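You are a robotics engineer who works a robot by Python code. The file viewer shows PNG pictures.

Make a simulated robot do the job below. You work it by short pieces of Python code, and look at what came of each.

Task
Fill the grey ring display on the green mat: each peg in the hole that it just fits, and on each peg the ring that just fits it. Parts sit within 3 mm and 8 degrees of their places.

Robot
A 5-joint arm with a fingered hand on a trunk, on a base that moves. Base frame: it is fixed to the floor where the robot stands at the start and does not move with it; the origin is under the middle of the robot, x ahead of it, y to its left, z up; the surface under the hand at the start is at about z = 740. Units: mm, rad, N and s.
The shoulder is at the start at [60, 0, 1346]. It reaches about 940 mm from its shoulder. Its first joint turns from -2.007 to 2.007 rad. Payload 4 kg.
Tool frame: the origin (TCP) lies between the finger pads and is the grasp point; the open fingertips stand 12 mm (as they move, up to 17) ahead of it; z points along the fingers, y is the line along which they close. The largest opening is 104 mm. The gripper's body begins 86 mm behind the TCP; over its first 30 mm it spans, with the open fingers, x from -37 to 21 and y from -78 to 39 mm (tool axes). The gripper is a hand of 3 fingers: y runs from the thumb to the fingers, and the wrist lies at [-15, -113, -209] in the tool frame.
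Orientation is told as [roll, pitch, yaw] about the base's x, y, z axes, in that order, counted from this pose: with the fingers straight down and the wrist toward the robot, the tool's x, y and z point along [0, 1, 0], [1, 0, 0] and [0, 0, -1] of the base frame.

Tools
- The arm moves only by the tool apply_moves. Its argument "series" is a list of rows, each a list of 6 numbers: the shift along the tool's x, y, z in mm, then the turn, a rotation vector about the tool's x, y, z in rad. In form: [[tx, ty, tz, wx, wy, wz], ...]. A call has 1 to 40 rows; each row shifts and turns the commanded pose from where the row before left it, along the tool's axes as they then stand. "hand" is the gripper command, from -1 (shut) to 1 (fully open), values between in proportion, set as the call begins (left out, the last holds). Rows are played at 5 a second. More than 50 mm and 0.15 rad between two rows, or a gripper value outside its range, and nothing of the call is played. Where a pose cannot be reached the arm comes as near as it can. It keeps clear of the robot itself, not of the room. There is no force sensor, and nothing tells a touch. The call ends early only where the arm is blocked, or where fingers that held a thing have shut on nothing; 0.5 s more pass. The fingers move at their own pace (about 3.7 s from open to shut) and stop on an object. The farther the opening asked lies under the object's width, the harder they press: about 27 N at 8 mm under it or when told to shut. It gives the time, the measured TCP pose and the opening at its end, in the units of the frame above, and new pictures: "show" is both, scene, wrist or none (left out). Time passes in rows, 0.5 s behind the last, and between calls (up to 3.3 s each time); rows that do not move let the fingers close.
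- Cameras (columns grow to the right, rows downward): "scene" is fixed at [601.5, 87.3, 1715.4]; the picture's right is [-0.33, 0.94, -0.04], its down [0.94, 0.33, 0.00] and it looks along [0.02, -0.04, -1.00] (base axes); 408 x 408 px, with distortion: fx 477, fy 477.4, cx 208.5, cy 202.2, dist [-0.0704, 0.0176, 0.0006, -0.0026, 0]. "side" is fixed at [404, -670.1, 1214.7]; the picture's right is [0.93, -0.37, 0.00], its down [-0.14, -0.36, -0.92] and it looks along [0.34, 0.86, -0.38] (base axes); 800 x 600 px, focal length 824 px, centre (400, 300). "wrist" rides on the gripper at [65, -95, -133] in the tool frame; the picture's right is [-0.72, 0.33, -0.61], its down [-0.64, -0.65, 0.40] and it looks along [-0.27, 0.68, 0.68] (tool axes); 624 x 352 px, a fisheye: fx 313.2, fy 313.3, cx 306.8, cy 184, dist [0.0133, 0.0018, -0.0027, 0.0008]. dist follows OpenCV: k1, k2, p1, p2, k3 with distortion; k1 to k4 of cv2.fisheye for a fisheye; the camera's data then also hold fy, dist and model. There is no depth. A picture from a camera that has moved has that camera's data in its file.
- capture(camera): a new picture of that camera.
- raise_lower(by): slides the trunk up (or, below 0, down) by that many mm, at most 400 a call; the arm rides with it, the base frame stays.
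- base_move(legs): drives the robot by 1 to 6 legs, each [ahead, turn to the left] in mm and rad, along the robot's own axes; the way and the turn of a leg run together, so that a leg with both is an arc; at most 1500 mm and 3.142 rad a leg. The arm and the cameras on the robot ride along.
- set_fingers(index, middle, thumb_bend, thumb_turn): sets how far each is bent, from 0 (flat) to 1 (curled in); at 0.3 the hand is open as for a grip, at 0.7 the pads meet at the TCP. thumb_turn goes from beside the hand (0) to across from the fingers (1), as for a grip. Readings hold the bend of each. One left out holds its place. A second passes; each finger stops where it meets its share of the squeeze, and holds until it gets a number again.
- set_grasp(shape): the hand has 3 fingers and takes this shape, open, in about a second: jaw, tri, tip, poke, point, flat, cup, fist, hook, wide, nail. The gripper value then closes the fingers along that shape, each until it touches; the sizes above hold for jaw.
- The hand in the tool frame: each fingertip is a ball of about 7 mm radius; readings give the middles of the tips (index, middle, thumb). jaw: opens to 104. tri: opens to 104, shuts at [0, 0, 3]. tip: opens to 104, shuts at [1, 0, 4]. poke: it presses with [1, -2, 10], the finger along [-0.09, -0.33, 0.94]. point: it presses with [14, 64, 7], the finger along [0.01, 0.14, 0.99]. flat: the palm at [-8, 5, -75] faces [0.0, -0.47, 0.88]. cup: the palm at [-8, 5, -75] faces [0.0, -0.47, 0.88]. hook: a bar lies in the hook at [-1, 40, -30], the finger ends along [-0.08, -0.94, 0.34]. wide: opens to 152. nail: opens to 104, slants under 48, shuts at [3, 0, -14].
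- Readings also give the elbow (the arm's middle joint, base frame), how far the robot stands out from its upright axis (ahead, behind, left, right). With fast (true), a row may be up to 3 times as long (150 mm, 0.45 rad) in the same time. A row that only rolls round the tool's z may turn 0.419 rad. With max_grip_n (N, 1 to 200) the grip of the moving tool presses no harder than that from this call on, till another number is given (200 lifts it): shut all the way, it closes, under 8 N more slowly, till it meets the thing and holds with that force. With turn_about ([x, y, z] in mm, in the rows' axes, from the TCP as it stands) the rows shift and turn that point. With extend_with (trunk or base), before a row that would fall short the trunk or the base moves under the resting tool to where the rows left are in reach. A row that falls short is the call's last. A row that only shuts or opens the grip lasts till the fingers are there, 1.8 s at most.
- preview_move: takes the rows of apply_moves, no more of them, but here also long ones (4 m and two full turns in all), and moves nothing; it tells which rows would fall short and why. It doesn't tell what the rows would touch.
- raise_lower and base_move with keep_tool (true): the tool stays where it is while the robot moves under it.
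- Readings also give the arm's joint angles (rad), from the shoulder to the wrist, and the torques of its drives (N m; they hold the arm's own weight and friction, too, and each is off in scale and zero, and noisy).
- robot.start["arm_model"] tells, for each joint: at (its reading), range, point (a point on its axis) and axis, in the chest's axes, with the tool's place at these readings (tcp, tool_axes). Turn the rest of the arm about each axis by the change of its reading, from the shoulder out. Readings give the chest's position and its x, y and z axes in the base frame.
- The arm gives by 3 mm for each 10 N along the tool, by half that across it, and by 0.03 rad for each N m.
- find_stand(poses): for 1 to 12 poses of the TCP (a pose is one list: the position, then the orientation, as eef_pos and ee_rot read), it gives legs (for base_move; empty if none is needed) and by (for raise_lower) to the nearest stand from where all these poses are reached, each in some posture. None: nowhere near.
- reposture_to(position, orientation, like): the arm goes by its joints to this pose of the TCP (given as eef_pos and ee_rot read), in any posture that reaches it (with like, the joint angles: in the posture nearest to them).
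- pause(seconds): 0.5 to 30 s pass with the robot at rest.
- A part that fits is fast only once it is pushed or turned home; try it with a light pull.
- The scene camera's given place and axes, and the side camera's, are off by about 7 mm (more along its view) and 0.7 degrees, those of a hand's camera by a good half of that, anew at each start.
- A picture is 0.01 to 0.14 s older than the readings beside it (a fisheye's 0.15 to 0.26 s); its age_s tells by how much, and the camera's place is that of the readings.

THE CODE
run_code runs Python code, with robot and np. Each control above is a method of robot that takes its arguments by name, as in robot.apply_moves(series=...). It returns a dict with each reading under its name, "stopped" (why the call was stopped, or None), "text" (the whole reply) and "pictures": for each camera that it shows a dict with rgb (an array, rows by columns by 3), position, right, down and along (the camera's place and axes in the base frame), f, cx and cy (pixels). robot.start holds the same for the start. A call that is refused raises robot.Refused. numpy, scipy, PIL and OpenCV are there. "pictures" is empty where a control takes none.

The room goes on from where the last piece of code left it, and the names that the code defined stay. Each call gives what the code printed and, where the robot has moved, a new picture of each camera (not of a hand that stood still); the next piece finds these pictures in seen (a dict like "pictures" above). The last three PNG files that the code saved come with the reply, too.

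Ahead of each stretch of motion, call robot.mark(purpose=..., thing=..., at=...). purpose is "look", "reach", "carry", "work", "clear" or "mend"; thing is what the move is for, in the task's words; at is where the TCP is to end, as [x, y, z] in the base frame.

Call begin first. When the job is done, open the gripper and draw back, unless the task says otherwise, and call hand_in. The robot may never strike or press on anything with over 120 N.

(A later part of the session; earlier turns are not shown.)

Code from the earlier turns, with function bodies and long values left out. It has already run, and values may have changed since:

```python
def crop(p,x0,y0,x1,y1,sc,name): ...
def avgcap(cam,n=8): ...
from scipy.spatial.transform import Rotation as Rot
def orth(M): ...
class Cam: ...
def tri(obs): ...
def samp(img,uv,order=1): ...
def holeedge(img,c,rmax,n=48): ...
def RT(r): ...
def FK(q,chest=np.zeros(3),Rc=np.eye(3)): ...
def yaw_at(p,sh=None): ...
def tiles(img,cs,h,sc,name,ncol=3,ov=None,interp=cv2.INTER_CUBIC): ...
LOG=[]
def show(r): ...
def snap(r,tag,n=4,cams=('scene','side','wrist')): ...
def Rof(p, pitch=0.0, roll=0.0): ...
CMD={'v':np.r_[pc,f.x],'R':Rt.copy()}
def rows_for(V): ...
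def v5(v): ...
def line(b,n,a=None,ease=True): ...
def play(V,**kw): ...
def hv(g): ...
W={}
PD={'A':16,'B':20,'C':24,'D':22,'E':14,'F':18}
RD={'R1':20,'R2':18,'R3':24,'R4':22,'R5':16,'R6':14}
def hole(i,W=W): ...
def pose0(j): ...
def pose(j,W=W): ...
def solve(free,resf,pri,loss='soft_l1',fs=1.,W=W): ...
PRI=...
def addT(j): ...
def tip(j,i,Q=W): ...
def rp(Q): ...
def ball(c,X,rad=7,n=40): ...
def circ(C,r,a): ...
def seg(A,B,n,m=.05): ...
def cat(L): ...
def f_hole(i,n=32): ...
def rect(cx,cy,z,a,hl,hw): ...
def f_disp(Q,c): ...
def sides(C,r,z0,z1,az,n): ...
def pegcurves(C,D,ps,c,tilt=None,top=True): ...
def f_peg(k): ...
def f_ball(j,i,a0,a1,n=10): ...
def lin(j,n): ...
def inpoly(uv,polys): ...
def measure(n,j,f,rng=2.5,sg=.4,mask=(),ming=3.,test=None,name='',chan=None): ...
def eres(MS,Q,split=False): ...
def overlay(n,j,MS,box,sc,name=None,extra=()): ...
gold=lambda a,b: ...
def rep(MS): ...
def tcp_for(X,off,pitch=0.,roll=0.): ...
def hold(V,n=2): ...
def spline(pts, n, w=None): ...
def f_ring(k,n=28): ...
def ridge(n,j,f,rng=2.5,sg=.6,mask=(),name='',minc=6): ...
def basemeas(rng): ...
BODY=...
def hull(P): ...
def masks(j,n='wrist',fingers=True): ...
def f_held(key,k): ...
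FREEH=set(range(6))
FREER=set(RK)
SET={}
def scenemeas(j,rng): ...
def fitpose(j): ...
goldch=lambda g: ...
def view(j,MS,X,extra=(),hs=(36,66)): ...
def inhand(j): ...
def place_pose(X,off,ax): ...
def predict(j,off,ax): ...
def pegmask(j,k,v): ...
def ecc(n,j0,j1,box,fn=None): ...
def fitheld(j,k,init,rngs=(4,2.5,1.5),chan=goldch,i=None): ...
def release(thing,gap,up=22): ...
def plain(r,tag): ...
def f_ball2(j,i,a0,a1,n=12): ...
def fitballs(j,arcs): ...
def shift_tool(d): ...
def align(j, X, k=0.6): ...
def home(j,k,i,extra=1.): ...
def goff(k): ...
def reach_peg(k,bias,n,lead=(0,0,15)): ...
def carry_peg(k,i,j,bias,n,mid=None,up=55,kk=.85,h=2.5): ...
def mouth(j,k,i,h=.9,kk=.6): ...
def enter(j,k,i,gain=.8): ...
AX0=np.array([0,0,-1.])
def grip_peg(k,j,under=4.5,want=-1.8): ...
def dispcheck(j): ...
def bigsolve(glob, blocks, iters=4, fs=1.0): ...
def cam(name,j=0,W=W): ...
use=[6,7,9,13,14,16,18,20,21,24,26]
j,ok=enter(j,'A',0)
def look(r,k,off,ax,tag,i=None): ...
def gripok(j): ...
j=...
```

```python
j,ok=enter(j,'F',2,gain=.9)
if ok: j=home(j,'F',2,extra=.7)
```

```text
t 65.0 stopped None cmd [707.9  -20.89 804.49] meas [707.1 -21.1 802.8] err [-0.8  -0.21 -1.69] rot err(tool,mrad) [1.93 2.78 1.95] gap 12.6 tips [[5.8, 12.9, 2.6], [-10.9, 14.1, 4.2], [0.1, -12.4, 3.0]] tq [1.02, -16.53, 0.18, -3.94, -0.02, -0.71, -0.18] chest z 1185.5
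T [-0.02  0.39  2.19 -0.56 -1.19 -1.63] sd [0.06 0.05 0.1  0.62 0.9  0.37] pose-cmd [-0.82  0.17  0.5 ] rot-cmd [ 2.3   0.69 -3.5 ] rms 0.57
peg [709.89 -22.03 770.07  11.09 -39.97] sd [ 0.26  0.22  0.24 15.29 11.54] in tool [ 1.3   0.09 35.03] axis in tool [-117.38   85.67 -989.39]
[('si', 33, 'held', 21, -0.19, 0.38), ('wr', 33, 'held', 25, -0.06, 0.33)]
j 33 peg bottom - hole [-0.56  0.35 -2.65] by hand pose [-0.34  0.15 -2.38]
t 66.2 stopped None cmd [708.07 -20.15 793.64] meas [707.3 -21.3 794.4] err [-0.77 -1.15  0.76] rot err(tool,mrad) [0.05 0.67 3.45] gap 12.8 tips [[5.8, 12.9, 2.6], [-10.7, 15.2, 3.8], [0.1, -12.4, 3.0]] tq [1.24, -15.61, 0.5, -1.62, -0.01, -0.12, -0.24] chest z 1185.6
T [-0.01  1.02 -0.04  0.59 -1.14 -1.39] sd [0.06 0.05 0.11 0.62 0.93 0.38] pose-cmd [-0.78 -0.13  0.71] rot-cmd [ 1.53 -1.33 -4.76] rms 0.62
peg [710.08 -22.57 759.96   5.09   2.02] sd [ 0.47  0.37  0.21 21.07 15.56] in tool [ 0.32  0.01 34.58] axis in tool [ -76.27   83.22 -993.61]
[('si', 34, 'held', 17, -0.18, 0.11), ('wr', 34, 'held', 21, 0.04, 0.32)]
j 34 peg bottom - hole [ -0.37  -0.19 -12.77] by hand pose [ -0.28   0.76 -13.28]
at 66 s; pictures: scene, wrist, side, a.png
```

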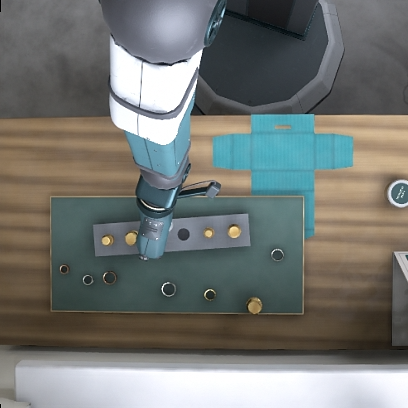

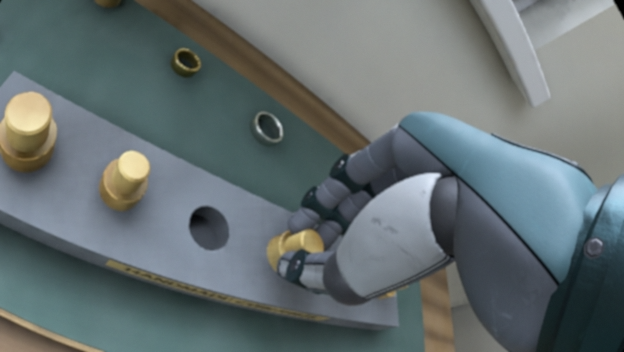

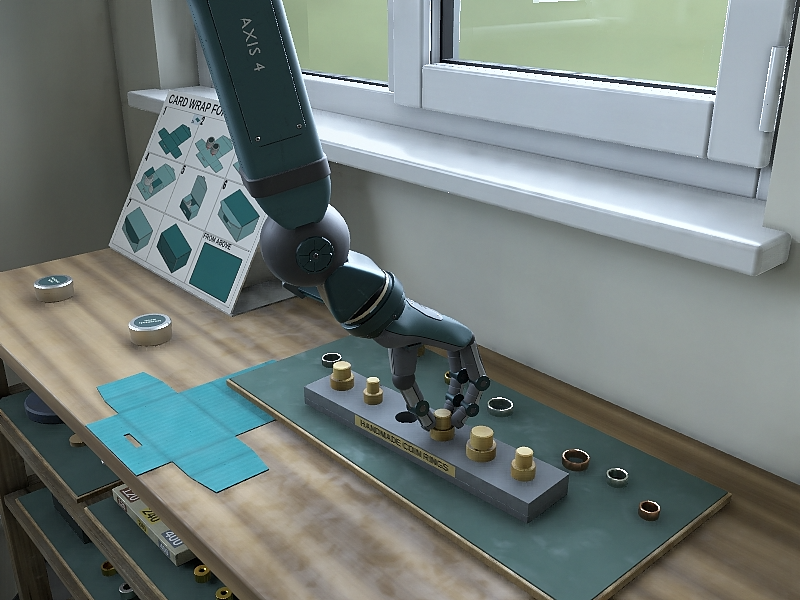

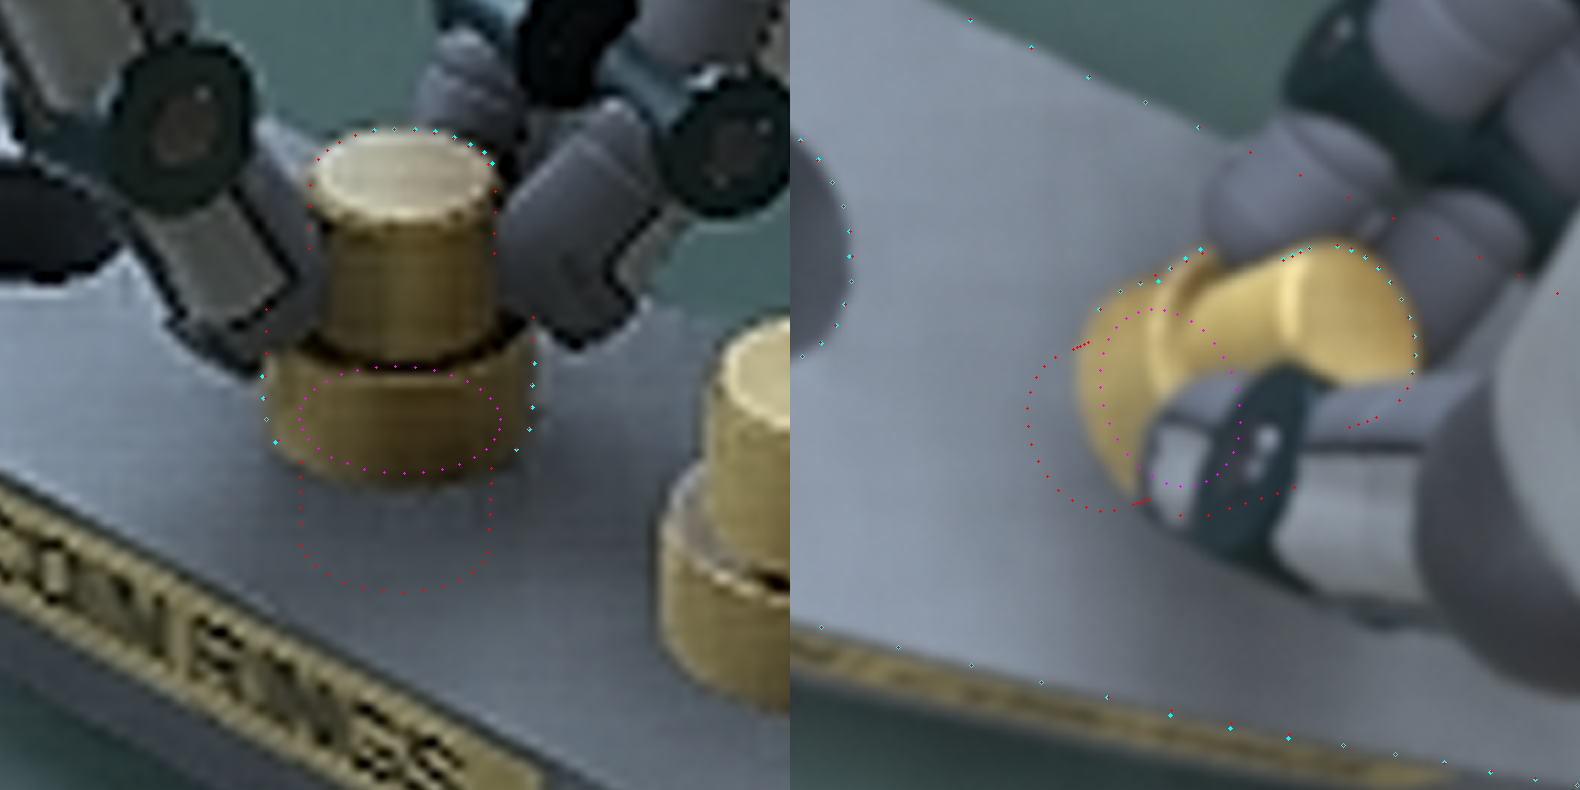

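```python
SET['F']=2; FREEH.discard(2)
K=cam('scene').onz(np.array([(40+58/5,185+61/5),(40+59/5,185+627/5),(40+1312/5,185+638/5),(40+1313/5,185+63/5)]),W['zm'][0])
u=(K[2]+K[3]-K[0]-K[1])/2; W['mat']=np.r_[K.mean(0)[:2],0,np.arctan2(u[1],u[0]),np.linalg.norm(u)/2,np.linalg.norm(K[1]+K[2]-K[0]-K[3])/4]; PRI['mat']=(W['mat'].copy(),np.array([3,3,.5,.05,3,3]))
def f_mat(Q,c):
    d=Q['mat'];K=rect(d[0],d[1],Q['zm'][0]+d[2],d[3],d[4],d[5]); return cat([seg(K[i],K[(i+1)%4],[60,28][i%2],[.01,.02][i%2]) for i in range(4)])
match=lambda g:(g[...,0]-g[...,1])
mattest=lambda a,b:(a[:,1]-a[:,0]>8)&(b[:,0]-b[:,1]>3)
def matmeas(n,j,mask,rng): return measure(n,j,f_mat,rng,sg=.5,mask=mask,ming=1.5,test=mattest,name='mat',chan=match)
for rng in(4,2):
    MM={jj:matmeas('wrist',jj,masks(jj),rng) for jj in [4,5]+use}
    MS=[matmeas('scene',0,[],2),matmeas('side',0,[],2)]+list(MM.values()); MS=[m for m in MS if m['ok'].sum()>2]
    solve(['mat'],lambda Q:eres(MS,Q),PRI)
print(W['mat']); rep(MS)
_sm=scenemeas
def scenemeas(j,rng):
    mk=masks(j)+([LOG[j]['heldmask']] if LOG[j].get('heldmask') is not None else [])
    return [m for m in _sm(j,rng)+[matmeas('wrist',j,mk,rng)] if m['ok'].sum()>2]
release('18 mm peg',37,up=23)
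j=reach_peg('C',[-1,0,-.3],10)
```

```text
[737.51  19.48  -1.26   1.91 257.32 117.07]
[('sc', 0, 'mat', 144, 0.29, 0.16), ('si', 0, 'mat', 137, -0.05, 0.14), ('wr', 4, 'mat', 44, -0.11, 0.23), ('wr', 5, 'mat', 36, 0.03, 0.15), ('wr', 6, 'mat', 31, 0.02, 0.12), ('wr', 7, 'mat', 39, 0.08, 0.13), ('wr', 9, 'mat', 41, -0.02, 0.13), ('wr', 13, 'mat', 26, 0.04, 0.2), ('wr', 14, 'mat', 55, -0.02, 0.2), ('wr', 16, 'mat', 52, -0.02, 0.19), ('wr', 18, 'mat', 24, -0.24, 0.19), ('wr', 20, 'mat', 68, -0.09, 0.27), ('wr', 21, 'mat', 63, -0.1, 0.28), ('wr', 24, 'mat', 37, -0.73, 0.25), ('wr', 26, 'mat', 40, -0.02, 0.14)]
t 68.0 stopped None cmd [708.07 -20.15 816.64] meas [708.2 -19.7 816.5] err [ 0.13  0.45 -0.14] rot err(tool,mrad) [2.04 2.67 3.29] gap 38.7 tips [[6.2, 26.8, 3.8], [-10.9, 26.7, 3.0], [0.3, -27.2, 2.5]] tq [1.23, -17.32, 0.56, -3.6, -0.01, -0.66, -0.17] chest z 1185.5
t 70.5 stopped None cmd [776.21 203.37 788.33] meas [775.3 202.7 788.6] err [-0.91 -0.67  0.27] rot err(tool,mrad) [-0.    3.    1.87] gap 38.7 tips [[6.2, 26.8, 3.8], [-10.9, 26.7, 3.0], [0.3, -27.2, 2.5]] tq [0.16, -19.88, 0.42, -5.49, 0.0, -0.68, -0.1] chest z 1185.5
want [-2.3   0.92 36.1 ]
T [-0.19  0.35 -0.44 -0.99  1.4  -1.18] sd [0.17 0.11 0.19 1.49 1.88 0.95] pose-cmd [-1.1  -0.32 -0.18] rot-cmd [ 1.88  2.26 -3.06] rms 0.47
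peg [776.53 201.45 751.98   6.51   7.59] sd [0.17 0.16 0.15 7.85 6.55] in tool [-2.03  0.97 36.17] axis in tool [   7.86    6.78 -999.95]
[('si', 35, 'held', 50, -0.2, 0.23), ('wr', 35, 'held', 33, -0.1, 0.39)]
at 71 s; pictures: scene, wrist, side, a.png
```

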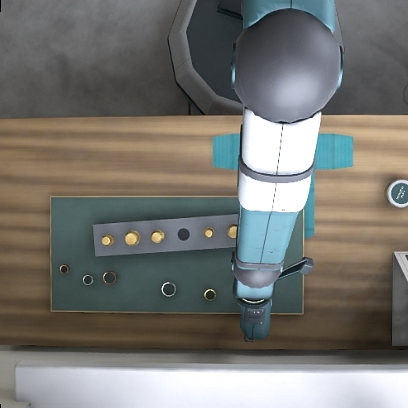

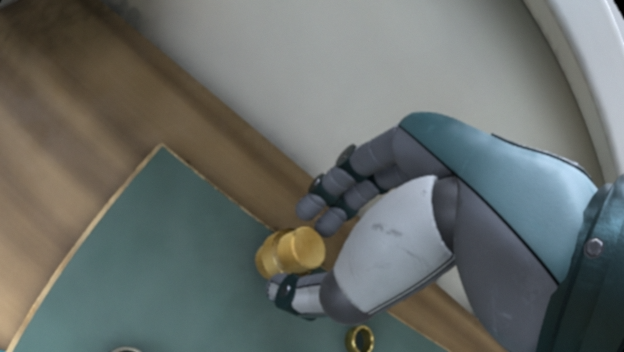

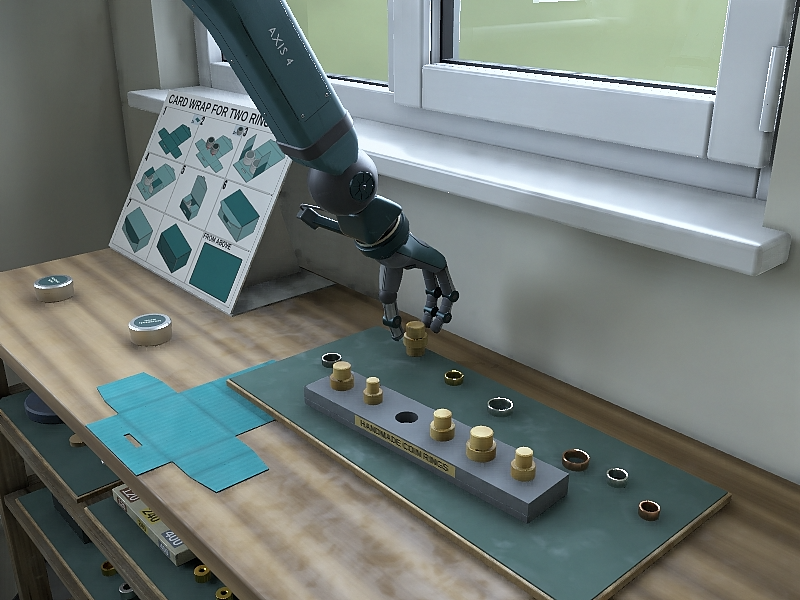

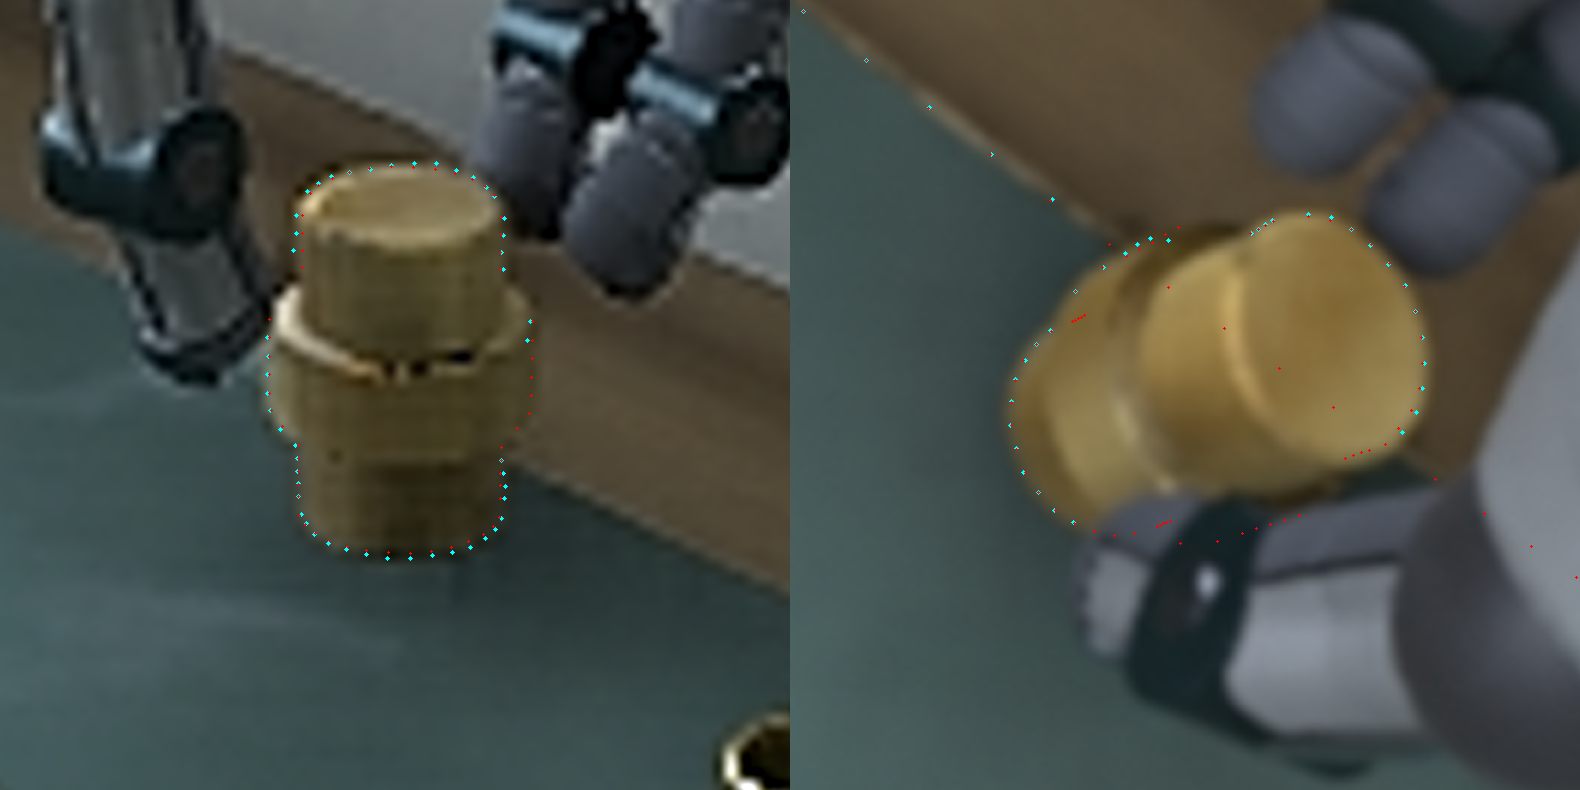

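```python
j=grip_peg('C',j,5,want=-2.2)
if gripok(j): j=carry_peg('C',3,j,[-.6,0,.3],10,mid=[[755,75,835]],kk=1.,h=2.3)
```

```text
t 71.8 stopped None cmd [776.21 203.37 788.33] meas [775.4 202.6 788.6] err [-0.81 -0.77  0.27] rot err(tool,mrad) [-0.    3.    1.87] gap 18.3 tips [[5.7, 14.7, 3.6], [-10.8, 17.4, 4.2], [0.8, -16.1, 2.6]] tq [0.81, -19.91, 0.34, -5.58, 0.0, -0.66, -0.11] chest z 1185.5
T [ 0.12  0.56 -0.56 -0.66  0.77 -1.16] sd [0.17 0.11 0.2  1.48 1.88 0.94] pose-cmd [-0.69 -0.21 -0.3 ] rot-cmd [ 2.21  1.64 -3.03] rms 0.45
peg [775.38 202.54 752.74  80.53 -48.66] sd [ 0.17  0.17  0.16 10.54  8.02] in tool [-0.64 -0.28 35.3 ] axis in tool [ -66.96   62.24 -995.81]
[('si', 36, 'held', 40, -0.21, 0.21), ('wr', 36, 'held', 35, -0.05, 0.71)]
grip point [-2.81  1.73  3.13]
t 74.9 stopped None cmd [688.9   26.25 809.85] meas [687.4  26.  809.6] err [-1.5  -0.25 -0.25] rot err(tool,mrad) [-0.92 -2.67 -2.94] gap 18.9 tips [[5.7, 14.7, 3.6], [-10.8, 15.6, 3.9], [0.6, -16.5, 3.0]] tq [1.03, -16.98, 0.54, -3.3, -0.01, -0.68, -0.13] chest z 1185.5
T [ 1.17 -0.84 -0.3  -0.2   2.62 -1.73] sd [0.04 0.05 0.08 0.43 0.68 0.34] pose-cmd [-0.33 -1.09 -0.55] rot-cmd [-2.95  1.59  1.1 ] rms 0.54
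peg [689.89  22.24 774.32  -7.04  20.24] sd [0.15 0.15 0.13 8.54 7.  ] in tool [-0.59 -1.12 35.1 ] axis in tool [ -48.88   55.59 -997.26]
[('si', 37, 'held', 44, -0.21, 0.22), ('wr', 37, 'held', 35, 0.03, 0.43)]
j 37 peg bottom - hole [-0.64 -1.22  1.6 ] by hand pose [ 0.21 -1.19  1.45]
at 75 s; pictures: scene, wrist, side, a.png
```

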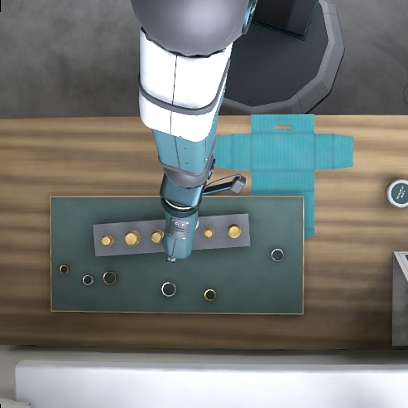

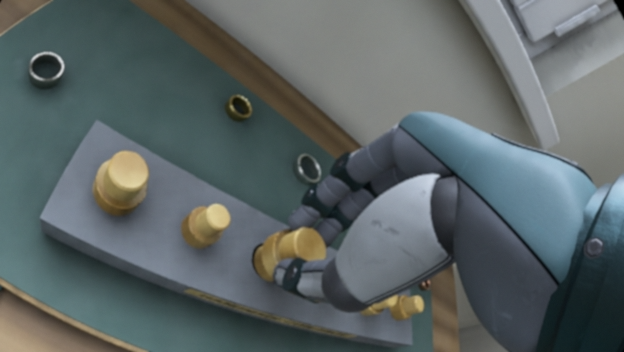

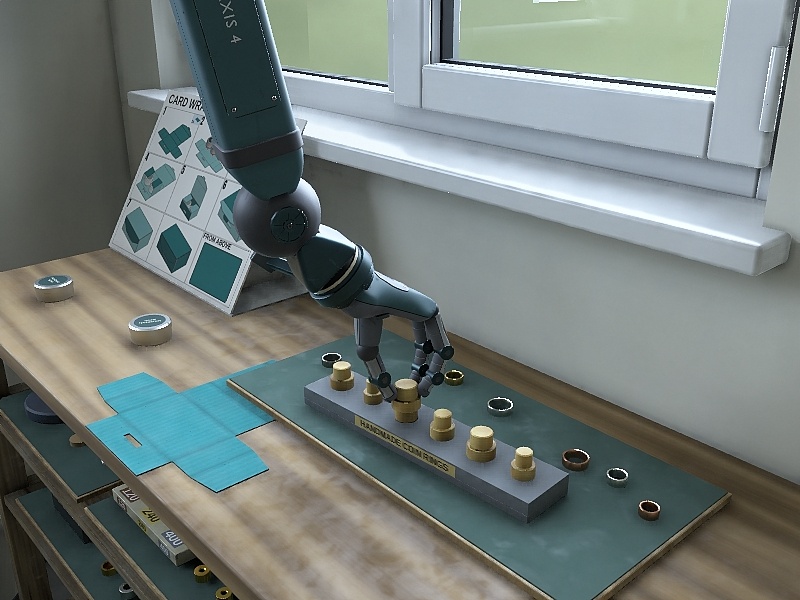

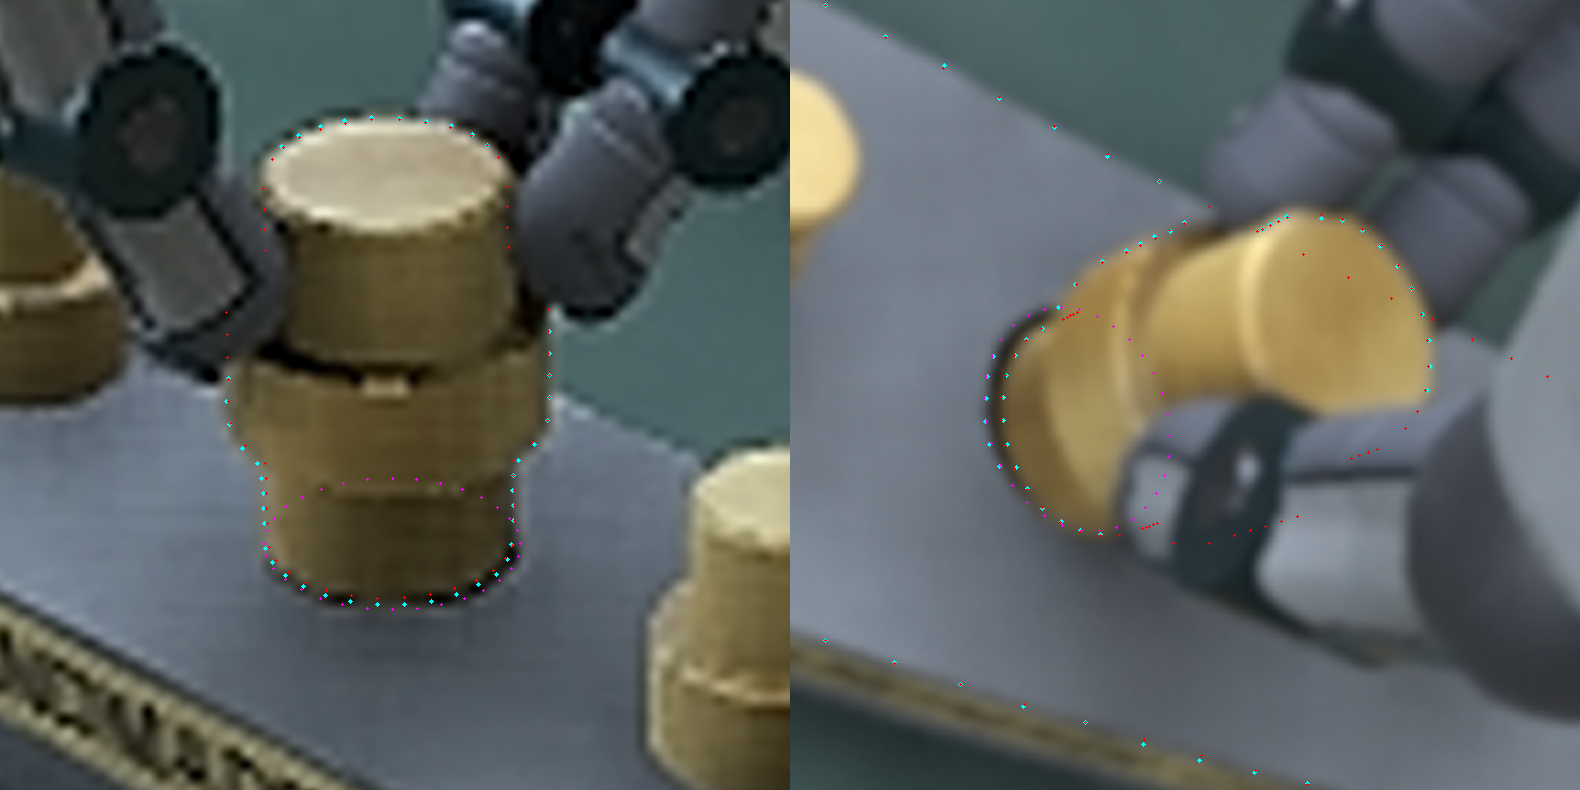

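```python
j,ok=enter(j,'C',3,gain=.95)
if ok: j=home(j,'C',3,extra=.7)
```

```text
t 76.2 stopped None cmd [689.5   27.41 805.06] meas [689.   26.5 804.6] err [-0.5  -0.91 -0.46] rot err(tool,mrad) [-1.84 -0.74 -1.75] gap 15.7 tips [[5.7, 14.7, 3.6], [-11.9, 14.9, 3.7], [1.3, -17.3, 2.6]] tq [0.45, -16.84, 0.51, -3.06, -0.04, -0.57, -0.08] chest z 1185.5
T [-0.42  0.92 -0.13 -0.77  4.01 -1.01] sd [0.04 0.06 0.09 0.41 0.76 0.34] pose-cmd [-0.92  0.01 -0.58] rot-cmd [-1.43  2.2   0.81] rms 0.61
peg [690.31  23.72 768.99 -18.31  42.15] sd [ 0.28  0.3   0.16 13.02 11.96] in tool [-1.44 -0.83 35.68] axis in tool [ -24.3    46.42 -998.63]
[('si', 38, 'held', 27, -0.1, 0.25), ('wr', 38, 'held', 21, -0.18, 0.29)]
j 38 peg bottom - hole [-0.22  0.26 -3.74] by hand pose [-0.64  1.1  -3.24]
t 77.5 stopped None cmd [690.15  26.12 795.3 ] meas [688.4  25.6 795.7] err [-1.75 -0.52  0.4 ] rot err(tool,mrad) [-1.87 -0.72 -2.17] gap 17.6 tips [[5.7, 14.7, 3.6], [-10.3, 14.9, 3.8], [0.5, -17.4, 3.1]] tq [0.34, -15.62, 0.47, -3.29, 0.02, -0.49, -0.11] chest z 1185.6
T [ 0.99  1.16 -0.09 -1.11  3.91  0.23] sd [0.04 0.06 0.09 0.42 0.73 0.34] pose-cmd [-0.76  0.63  0.31] rot-cmd [-1.77  2.11  2.48] rms 0.69
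peg [690.88  23.54 760.19   6.81  16.97] sd [ 0.53  0.36  0.15 22.02 14.41] in tool [-0.93 -1.   35.57] axis in tool [ -52.38   68.6  -996.27]
[('si', 39, 'held', 19, -0.09, 0.16), ('wr', 39, 'held', 21, -0.11, 0.22)]
j 39 peg bottom - hole [  0.36   0.07 -12.54] by hand pose [  0.59  -0.42 -12.61]
at 78 s; pictures: scene, wrist, side, a.png
```

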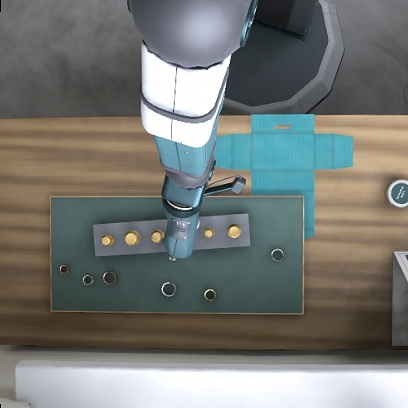

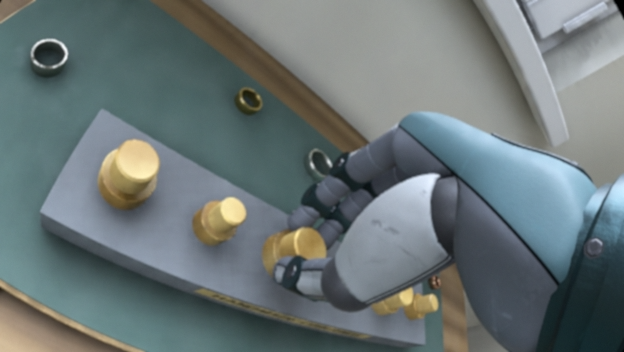

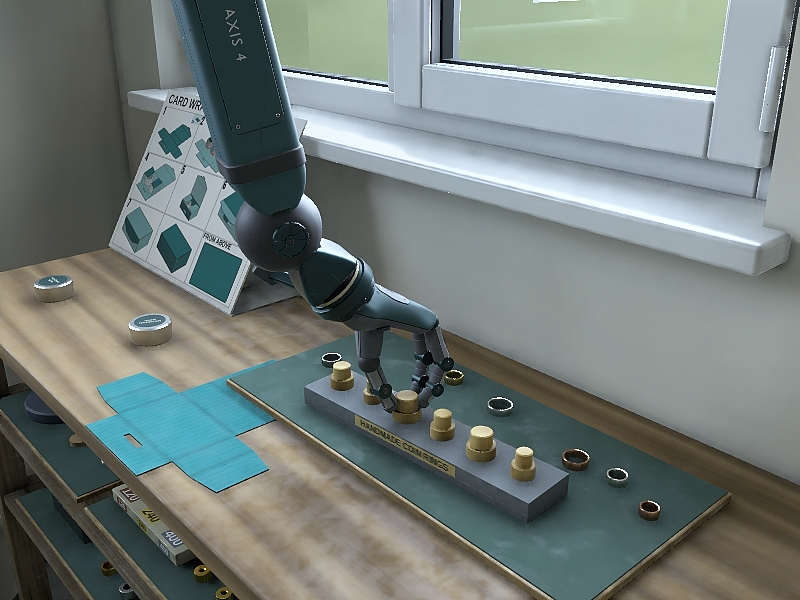

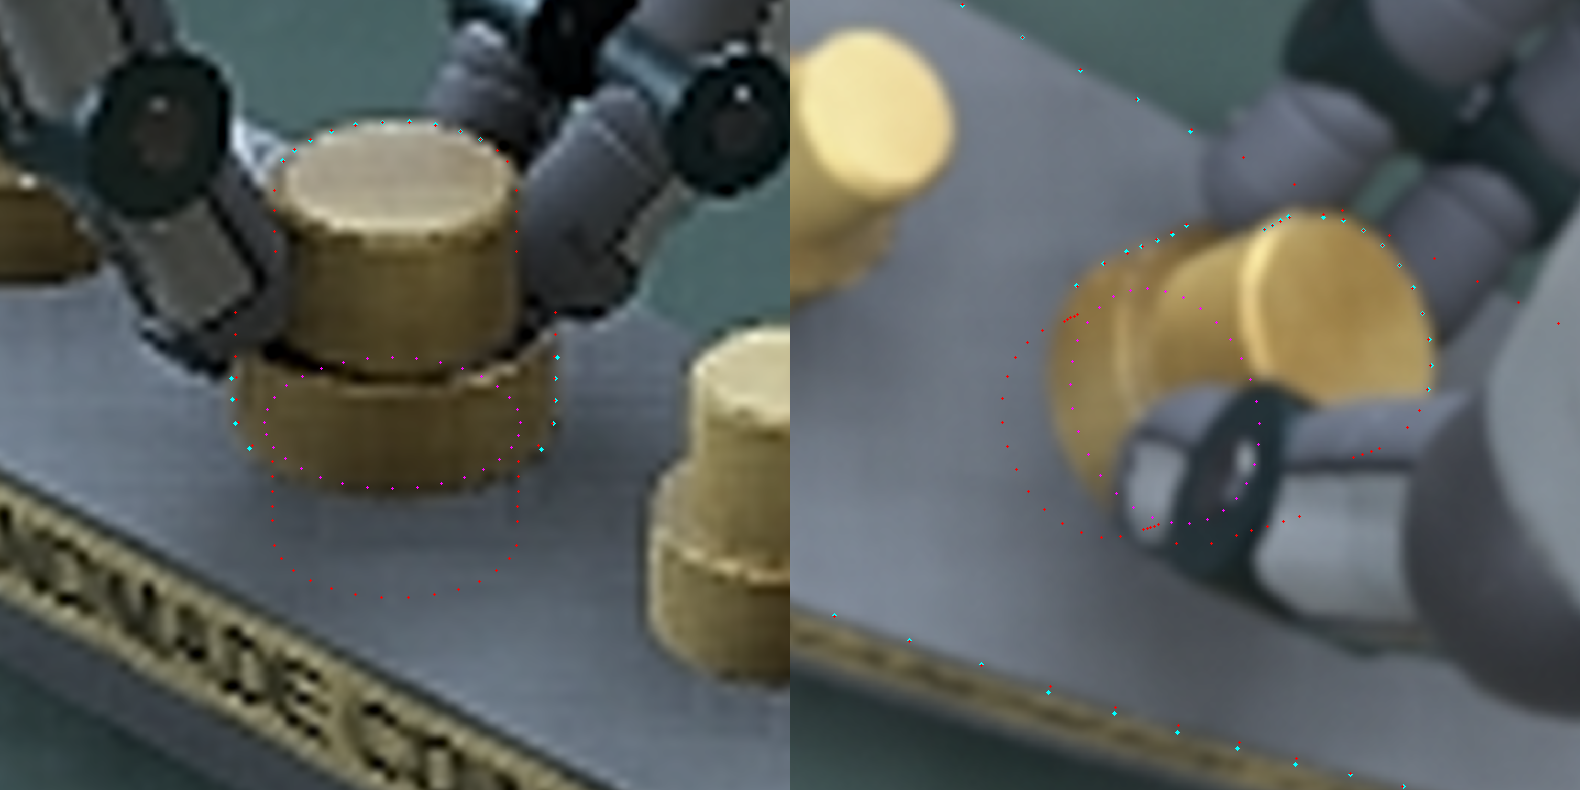

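```python
SET['C']=3; FREEH.discard(3)
RP={k:[p for p in PD if PD[p]==RD[k]][0] for k in RD}
RH=7.4
def rgoff(k):
    r=RD[k]/2+2.5; yf=np.sqrt((r+6.85)**2-8.6**2); yt=np.sqrt((r+7.5)**2-2.5**2)
    return np.array([-2.0,(yt-yf)/2,4.2]), yf+yt-14.5
def tiltM(v): return Rot.from_rotvec([-v[4]*1e-3,v[3]*1e-3,0]).as_matrix()
def f_hring(key,k,n=40):
    def f(Q,c):
        X,T=circ(np.zeros(3),RD[k]/2+1.33,np.linspace(0,2*np.pi,n,endpoint=False)); M=tiltM(Q[key]); return X@M.T+Q[key][:3],T@M.T
    return f
W['ro']=np.array([2.55,7.5])
def f_hout(key,k):
    def f(Q,c):
        v=c.pos-Q[key][:3]; az=np.arctan2(v[1],v[0]); ro=RD[k]/2+Q['ro'][0]
        X,T=cat([circ(np.array([0,0,-Q['ro'][1]]),ro,az+np.linspace(-1.45,1.45,18))]+sides(np.zeros(3),ro,-6,-2,az,3)); M=tiltM(Q[key]); return X@M.T+Q[key][:3],T@M.T
    return f
def rmasks(j,n):
    c=cam(n,j); p,R=pose(j); M=[]
    for i,dy in((2,-5),(1,10),(0,10)):
        t=tip(j,i)+R@[.4,.6,0]; rad=[6.8,7,8][i]
        if n=='wrist':
            if i==2: M+=[BODY,hull(np.vstack([ball(c,t,8.8),ball(c,t+R@[0,-5,-12],11),[(330,266),(330,308)]]))]
            elif i==0: M.append(hull(ball(c,t,6.8)))
        elif i: M.append(hull(np.vstack([ball(c,t,rad+.3),ball(c,t+R@[0,dy,-14],9.5)])))
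    return M
def fitring(j,k,init,rngs=(4,2.5,1.5),sg=(3,3,3,100,100.),outer=True,extra=None):
    key='P%d'%j; W[key]=np.array(init,float); PRI[key]=(W[key].copy(),np.array(sg))
    for rng in rngs:
        MS=[]
        for n in('side','wrist'):
            mk=rmasks(j,n)+([] if extra is None else extra(n)); q=rng*(1.5 if n=='wrist' else .8)
            MS.append(ridge(n,j,f_hring(key,k),q,sg=.4,mask=mk,name='rim'))
            if outer and rng<3: MS.append(measure(n,j,f_hout(key,k),q,sg=.7,mask=mk,name='out',ming=2.5))
        MS=[m for m in MS if m['ok'].sum()>0]
        sd=solve([key],lambda Q:eres(MS,Q),PRI)
    o,a=inhand(j); print('ring',W[key],'sd',sd[key],'in tool',o,'axis in tool',1000*a); rep(MS); return MS
def f_set(k): return lambda Q,c:tuple(a[pegcurves(np.zeros(3),PD[k],W['ps'],c)[0][:,2]>13] for a in pegcurves(Q['S'+k],PD[k],Q['ps'],c))
for k,i in SET.items(): W['S'+k]=hole(i)-[0,0,12.6]; PRI['S'+k]=(W['S'+k].copy(),np.array([.3,.3,.3]))
def lookr(r,k,off,ax,tag,onmat=False,**kw):
    snap(r,tag); j=len(LOG)-1; addT(j); PRI['T%d'%j]=(0,np.array([.8,.8,.9,2,2,1.5])); c=cam('wrist',j); v=predict(j,off,ax)
    LOG[j]['heldmask']=hull(np.vstack([c.proj(circ(v[:3]+[0,0,z],RD[k]/2+5,np.linspace(0,6.28,20))[0]) for z in(1,-9)]))
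    M1=fitpose(j); v=predict(j,off,ax)
    if onmat: M2=fitring(j,k,np.r_[W[k],W['zm']+RH,0,0],sg=(1,1,.3,3,3))
    else: M2=fitring(j,k,v,**kw)
    view(j,M1+M2,W['P%d'%j][:3],extra=[f_set(RP[k])],hs=(33,55)); LOG[j]['M2']=M2
    print('j',j,'ring bottom - peg top',ringgap(j,k)); return j
def ringgap(j,k):
    v=W['P%d'%j]; return v[:3]+tiltM(v)@[0,0,-7.7]-(W['S'+RP[k]]+[0,0,W['ps'][5]])
def reach_ring(k,bias,n,lead=(25,0,15),h=.8):
    off,gap=rgoff(k); g=tcp_for(np.r_[W[k],W['zm']+RH+h],off)-np.r_[bias,0,0]
    robot.mark(purpose='reach',thing='%d mm ring'%RD[k],at=g[:3].tolist())
    V=spline([CMD['v']+np.r_[lead,0,0],g+[0,0,68,0,0],g+[0,0,40,0,0],g],n); print(np.array(V)[:,:3])
    r=play(hold(V,2),hand=hv(gap+11)); FREER.discard(k); print('want',off)
    return lookr(r,k,off,AX0,'at'+k,onmat=True)
release('24 mm peg',38,up=23)
j=reach_ring('R3',[-1,0,0],9,h=1.3)
```

```text
t 79.3 stopped None cmd [690.15  26.12 818.3 ] meas [688.1  24.9 819.1] err [-2.05 -1.22  0.8 ] rot err(tool,mrad) [-1.94 -3.65 -3.17] gap 37.6 tips [[5.5, 26.5, 3.4], [-10.9, 26.2, 4.0], [0.4, -26.7, 2.5]] tq [0.87, -15.86, 0.33, -3.79, 0.06, -0.62, -0.15] chest z 1185.5
[[696.69  26.24 821.29]
 [711.12  26.85 824.9 ]
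 [731.38  27.99 826.86]
 [754.99  29.5  825.76]
 [778.9   31.16 819.67]
 [797.65  32.53 805.72]
 [804.97  33.08 786.89]
 [806.01  33.16 772.04]
 [806.05  33.16 764.83]]
t 81.6 stopped None cmd [806.05  33.16 764.83] meas [805.2  32.7 763.5] err [-0.85 -0.46 -1.33] rot err(tool,mrad) [-1.   -4.   -0.28] gap 37.6 tips [[5.5, 26.5, 3.4], [-10.9, 26.2, 4.0], [0.4, -26.7, 2.5]] tq [1.01, -20.45, 0.62, -5.42, -0.05, -0.68, -0.14] chest z 1185.5
want [-2.    1.16  4.2 ]
T [ 0.01  0.36  0.1   1.43 -0.12  1.28] sd [0.13 0.07 0.17 0.92 1.74 0.79] pose-cmd [-0.84 -0.1  -1.23] rot-cmd [-2.54 -1.24  1.56] rms 0.6
ring [806.02  31.17 759.23   0.41  -1.95] sd [0.1  0.08 0.09 2.82 2.82] in tool [-1.9   0.74  4.38] axis in tool [  -4.54    1.52 -999.99]
[('si', 40, 'rim', 40, -0.0, 0.22), ('si', 40, 'out', 18, -0.15, 0.51), ('wr', 40, 'rim', 31, 0.26, 0.3), ('wr', 40, 'out', 5, 0.96, 0.78)]
j 40 ring bottom - peg top [115.49   7.72 -47.23]
at 82 s; pictures: scene, wrist, side, a.png
```

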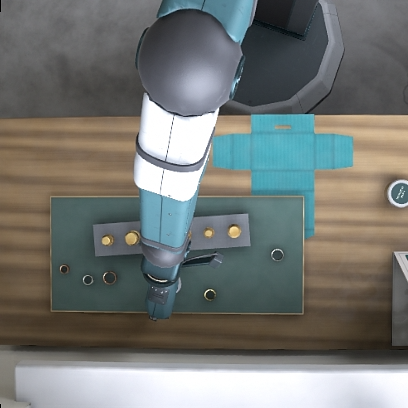

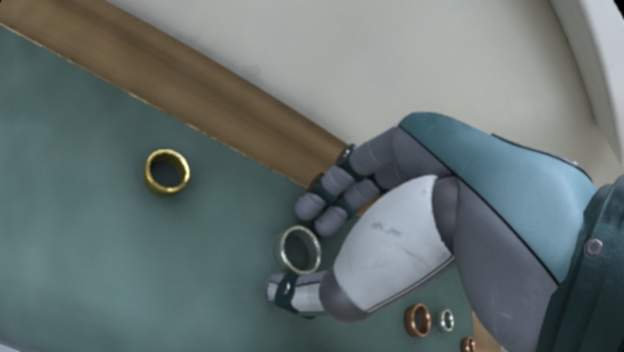

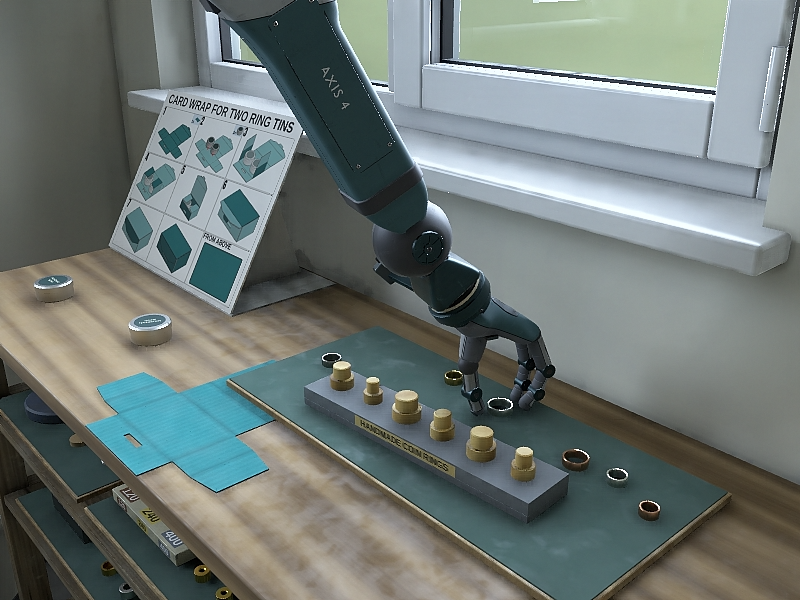

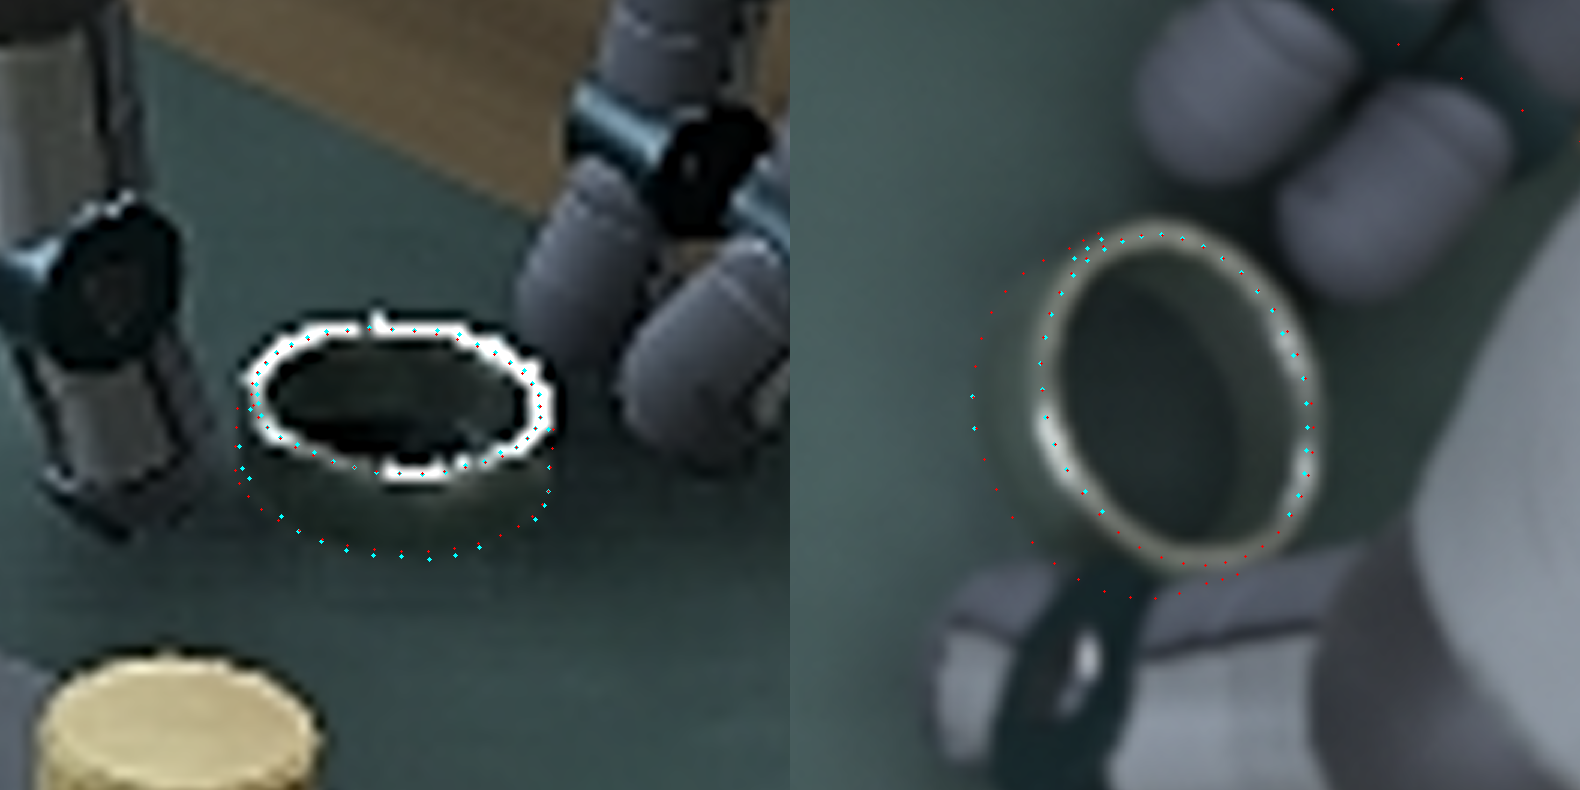

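```python
off,ax=inhand(j)
r=play([shift_tool([0,-.2,1.6])])
r=play([CMD['v']]*2,hand=hv(rgoff('R3')[1]-4),max_grip_n=8)
j=lookr(r,'R3',off-[0,-.2,1.6],ax,'gripR3')
```

```text
t 82.0 stopped None cmd [805.85  33.16 763.23] meas [805.3  32.8 763. ] err [-0.55 -0.36 -0.23] rot err(tool,mrad) [-1.   -4.   -0.28] gap 37.5 tips [[5.5, 26.5, 3.4], [-10.9, 26.2, 4.0], [0.4, -26.7, 2.5]] tq [0.39, -19.47, 0.44, -5.3, -0.06, -0.5, -0.13] chest z 1185.5
t 83.5 stopped None cmd [805.85  33.16 763.23] meas [804.7  32.8 762.6] err [-1.15 -0.36 -0.63] rot err(tool,mrad) [-1.   -4.   -0.28] gap 24.1 tips [[5.5, 17.6, 4.0], [-10.8, 19.0, 3.5], [0.2, -19.0, 3.5]] tq [0.49, -19.01, 0.52, -4.8, 0.0, -0.57, -0.15] chest z 1185.5
T [ 0.36  0.65  0.31  1.34 -0.13  2.06] sd [0.13 0.08 0.17 0.93 1.74 0.81] pose-cmd [-0.79  0.29 -0.32] rot-cmd [-2.63 -1.25  2.35] rms 0.53
ring [806.    30.14 759.63   5.45 -22.29] sd [ 0.14  0.07  0.11 10.57  7.82] in tool [-3.33  0.84  3.29] axis in tool [ -25.11    5.95 -999.67]
[('si', 41, 'rim', 28, 0.01, 0.26), ('si', 41, 'out', 13, -0.22, 0.25), ('wr', 41, 'rim', 22, 0.01, 0.22), ('wr', 41, 'out', 3, 0.9, 0.37)]
j 41 ring bottom - peg top [115.43   6.85 -46.83]
at 83 s; pictures: scene, wrist, side, a.png
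```

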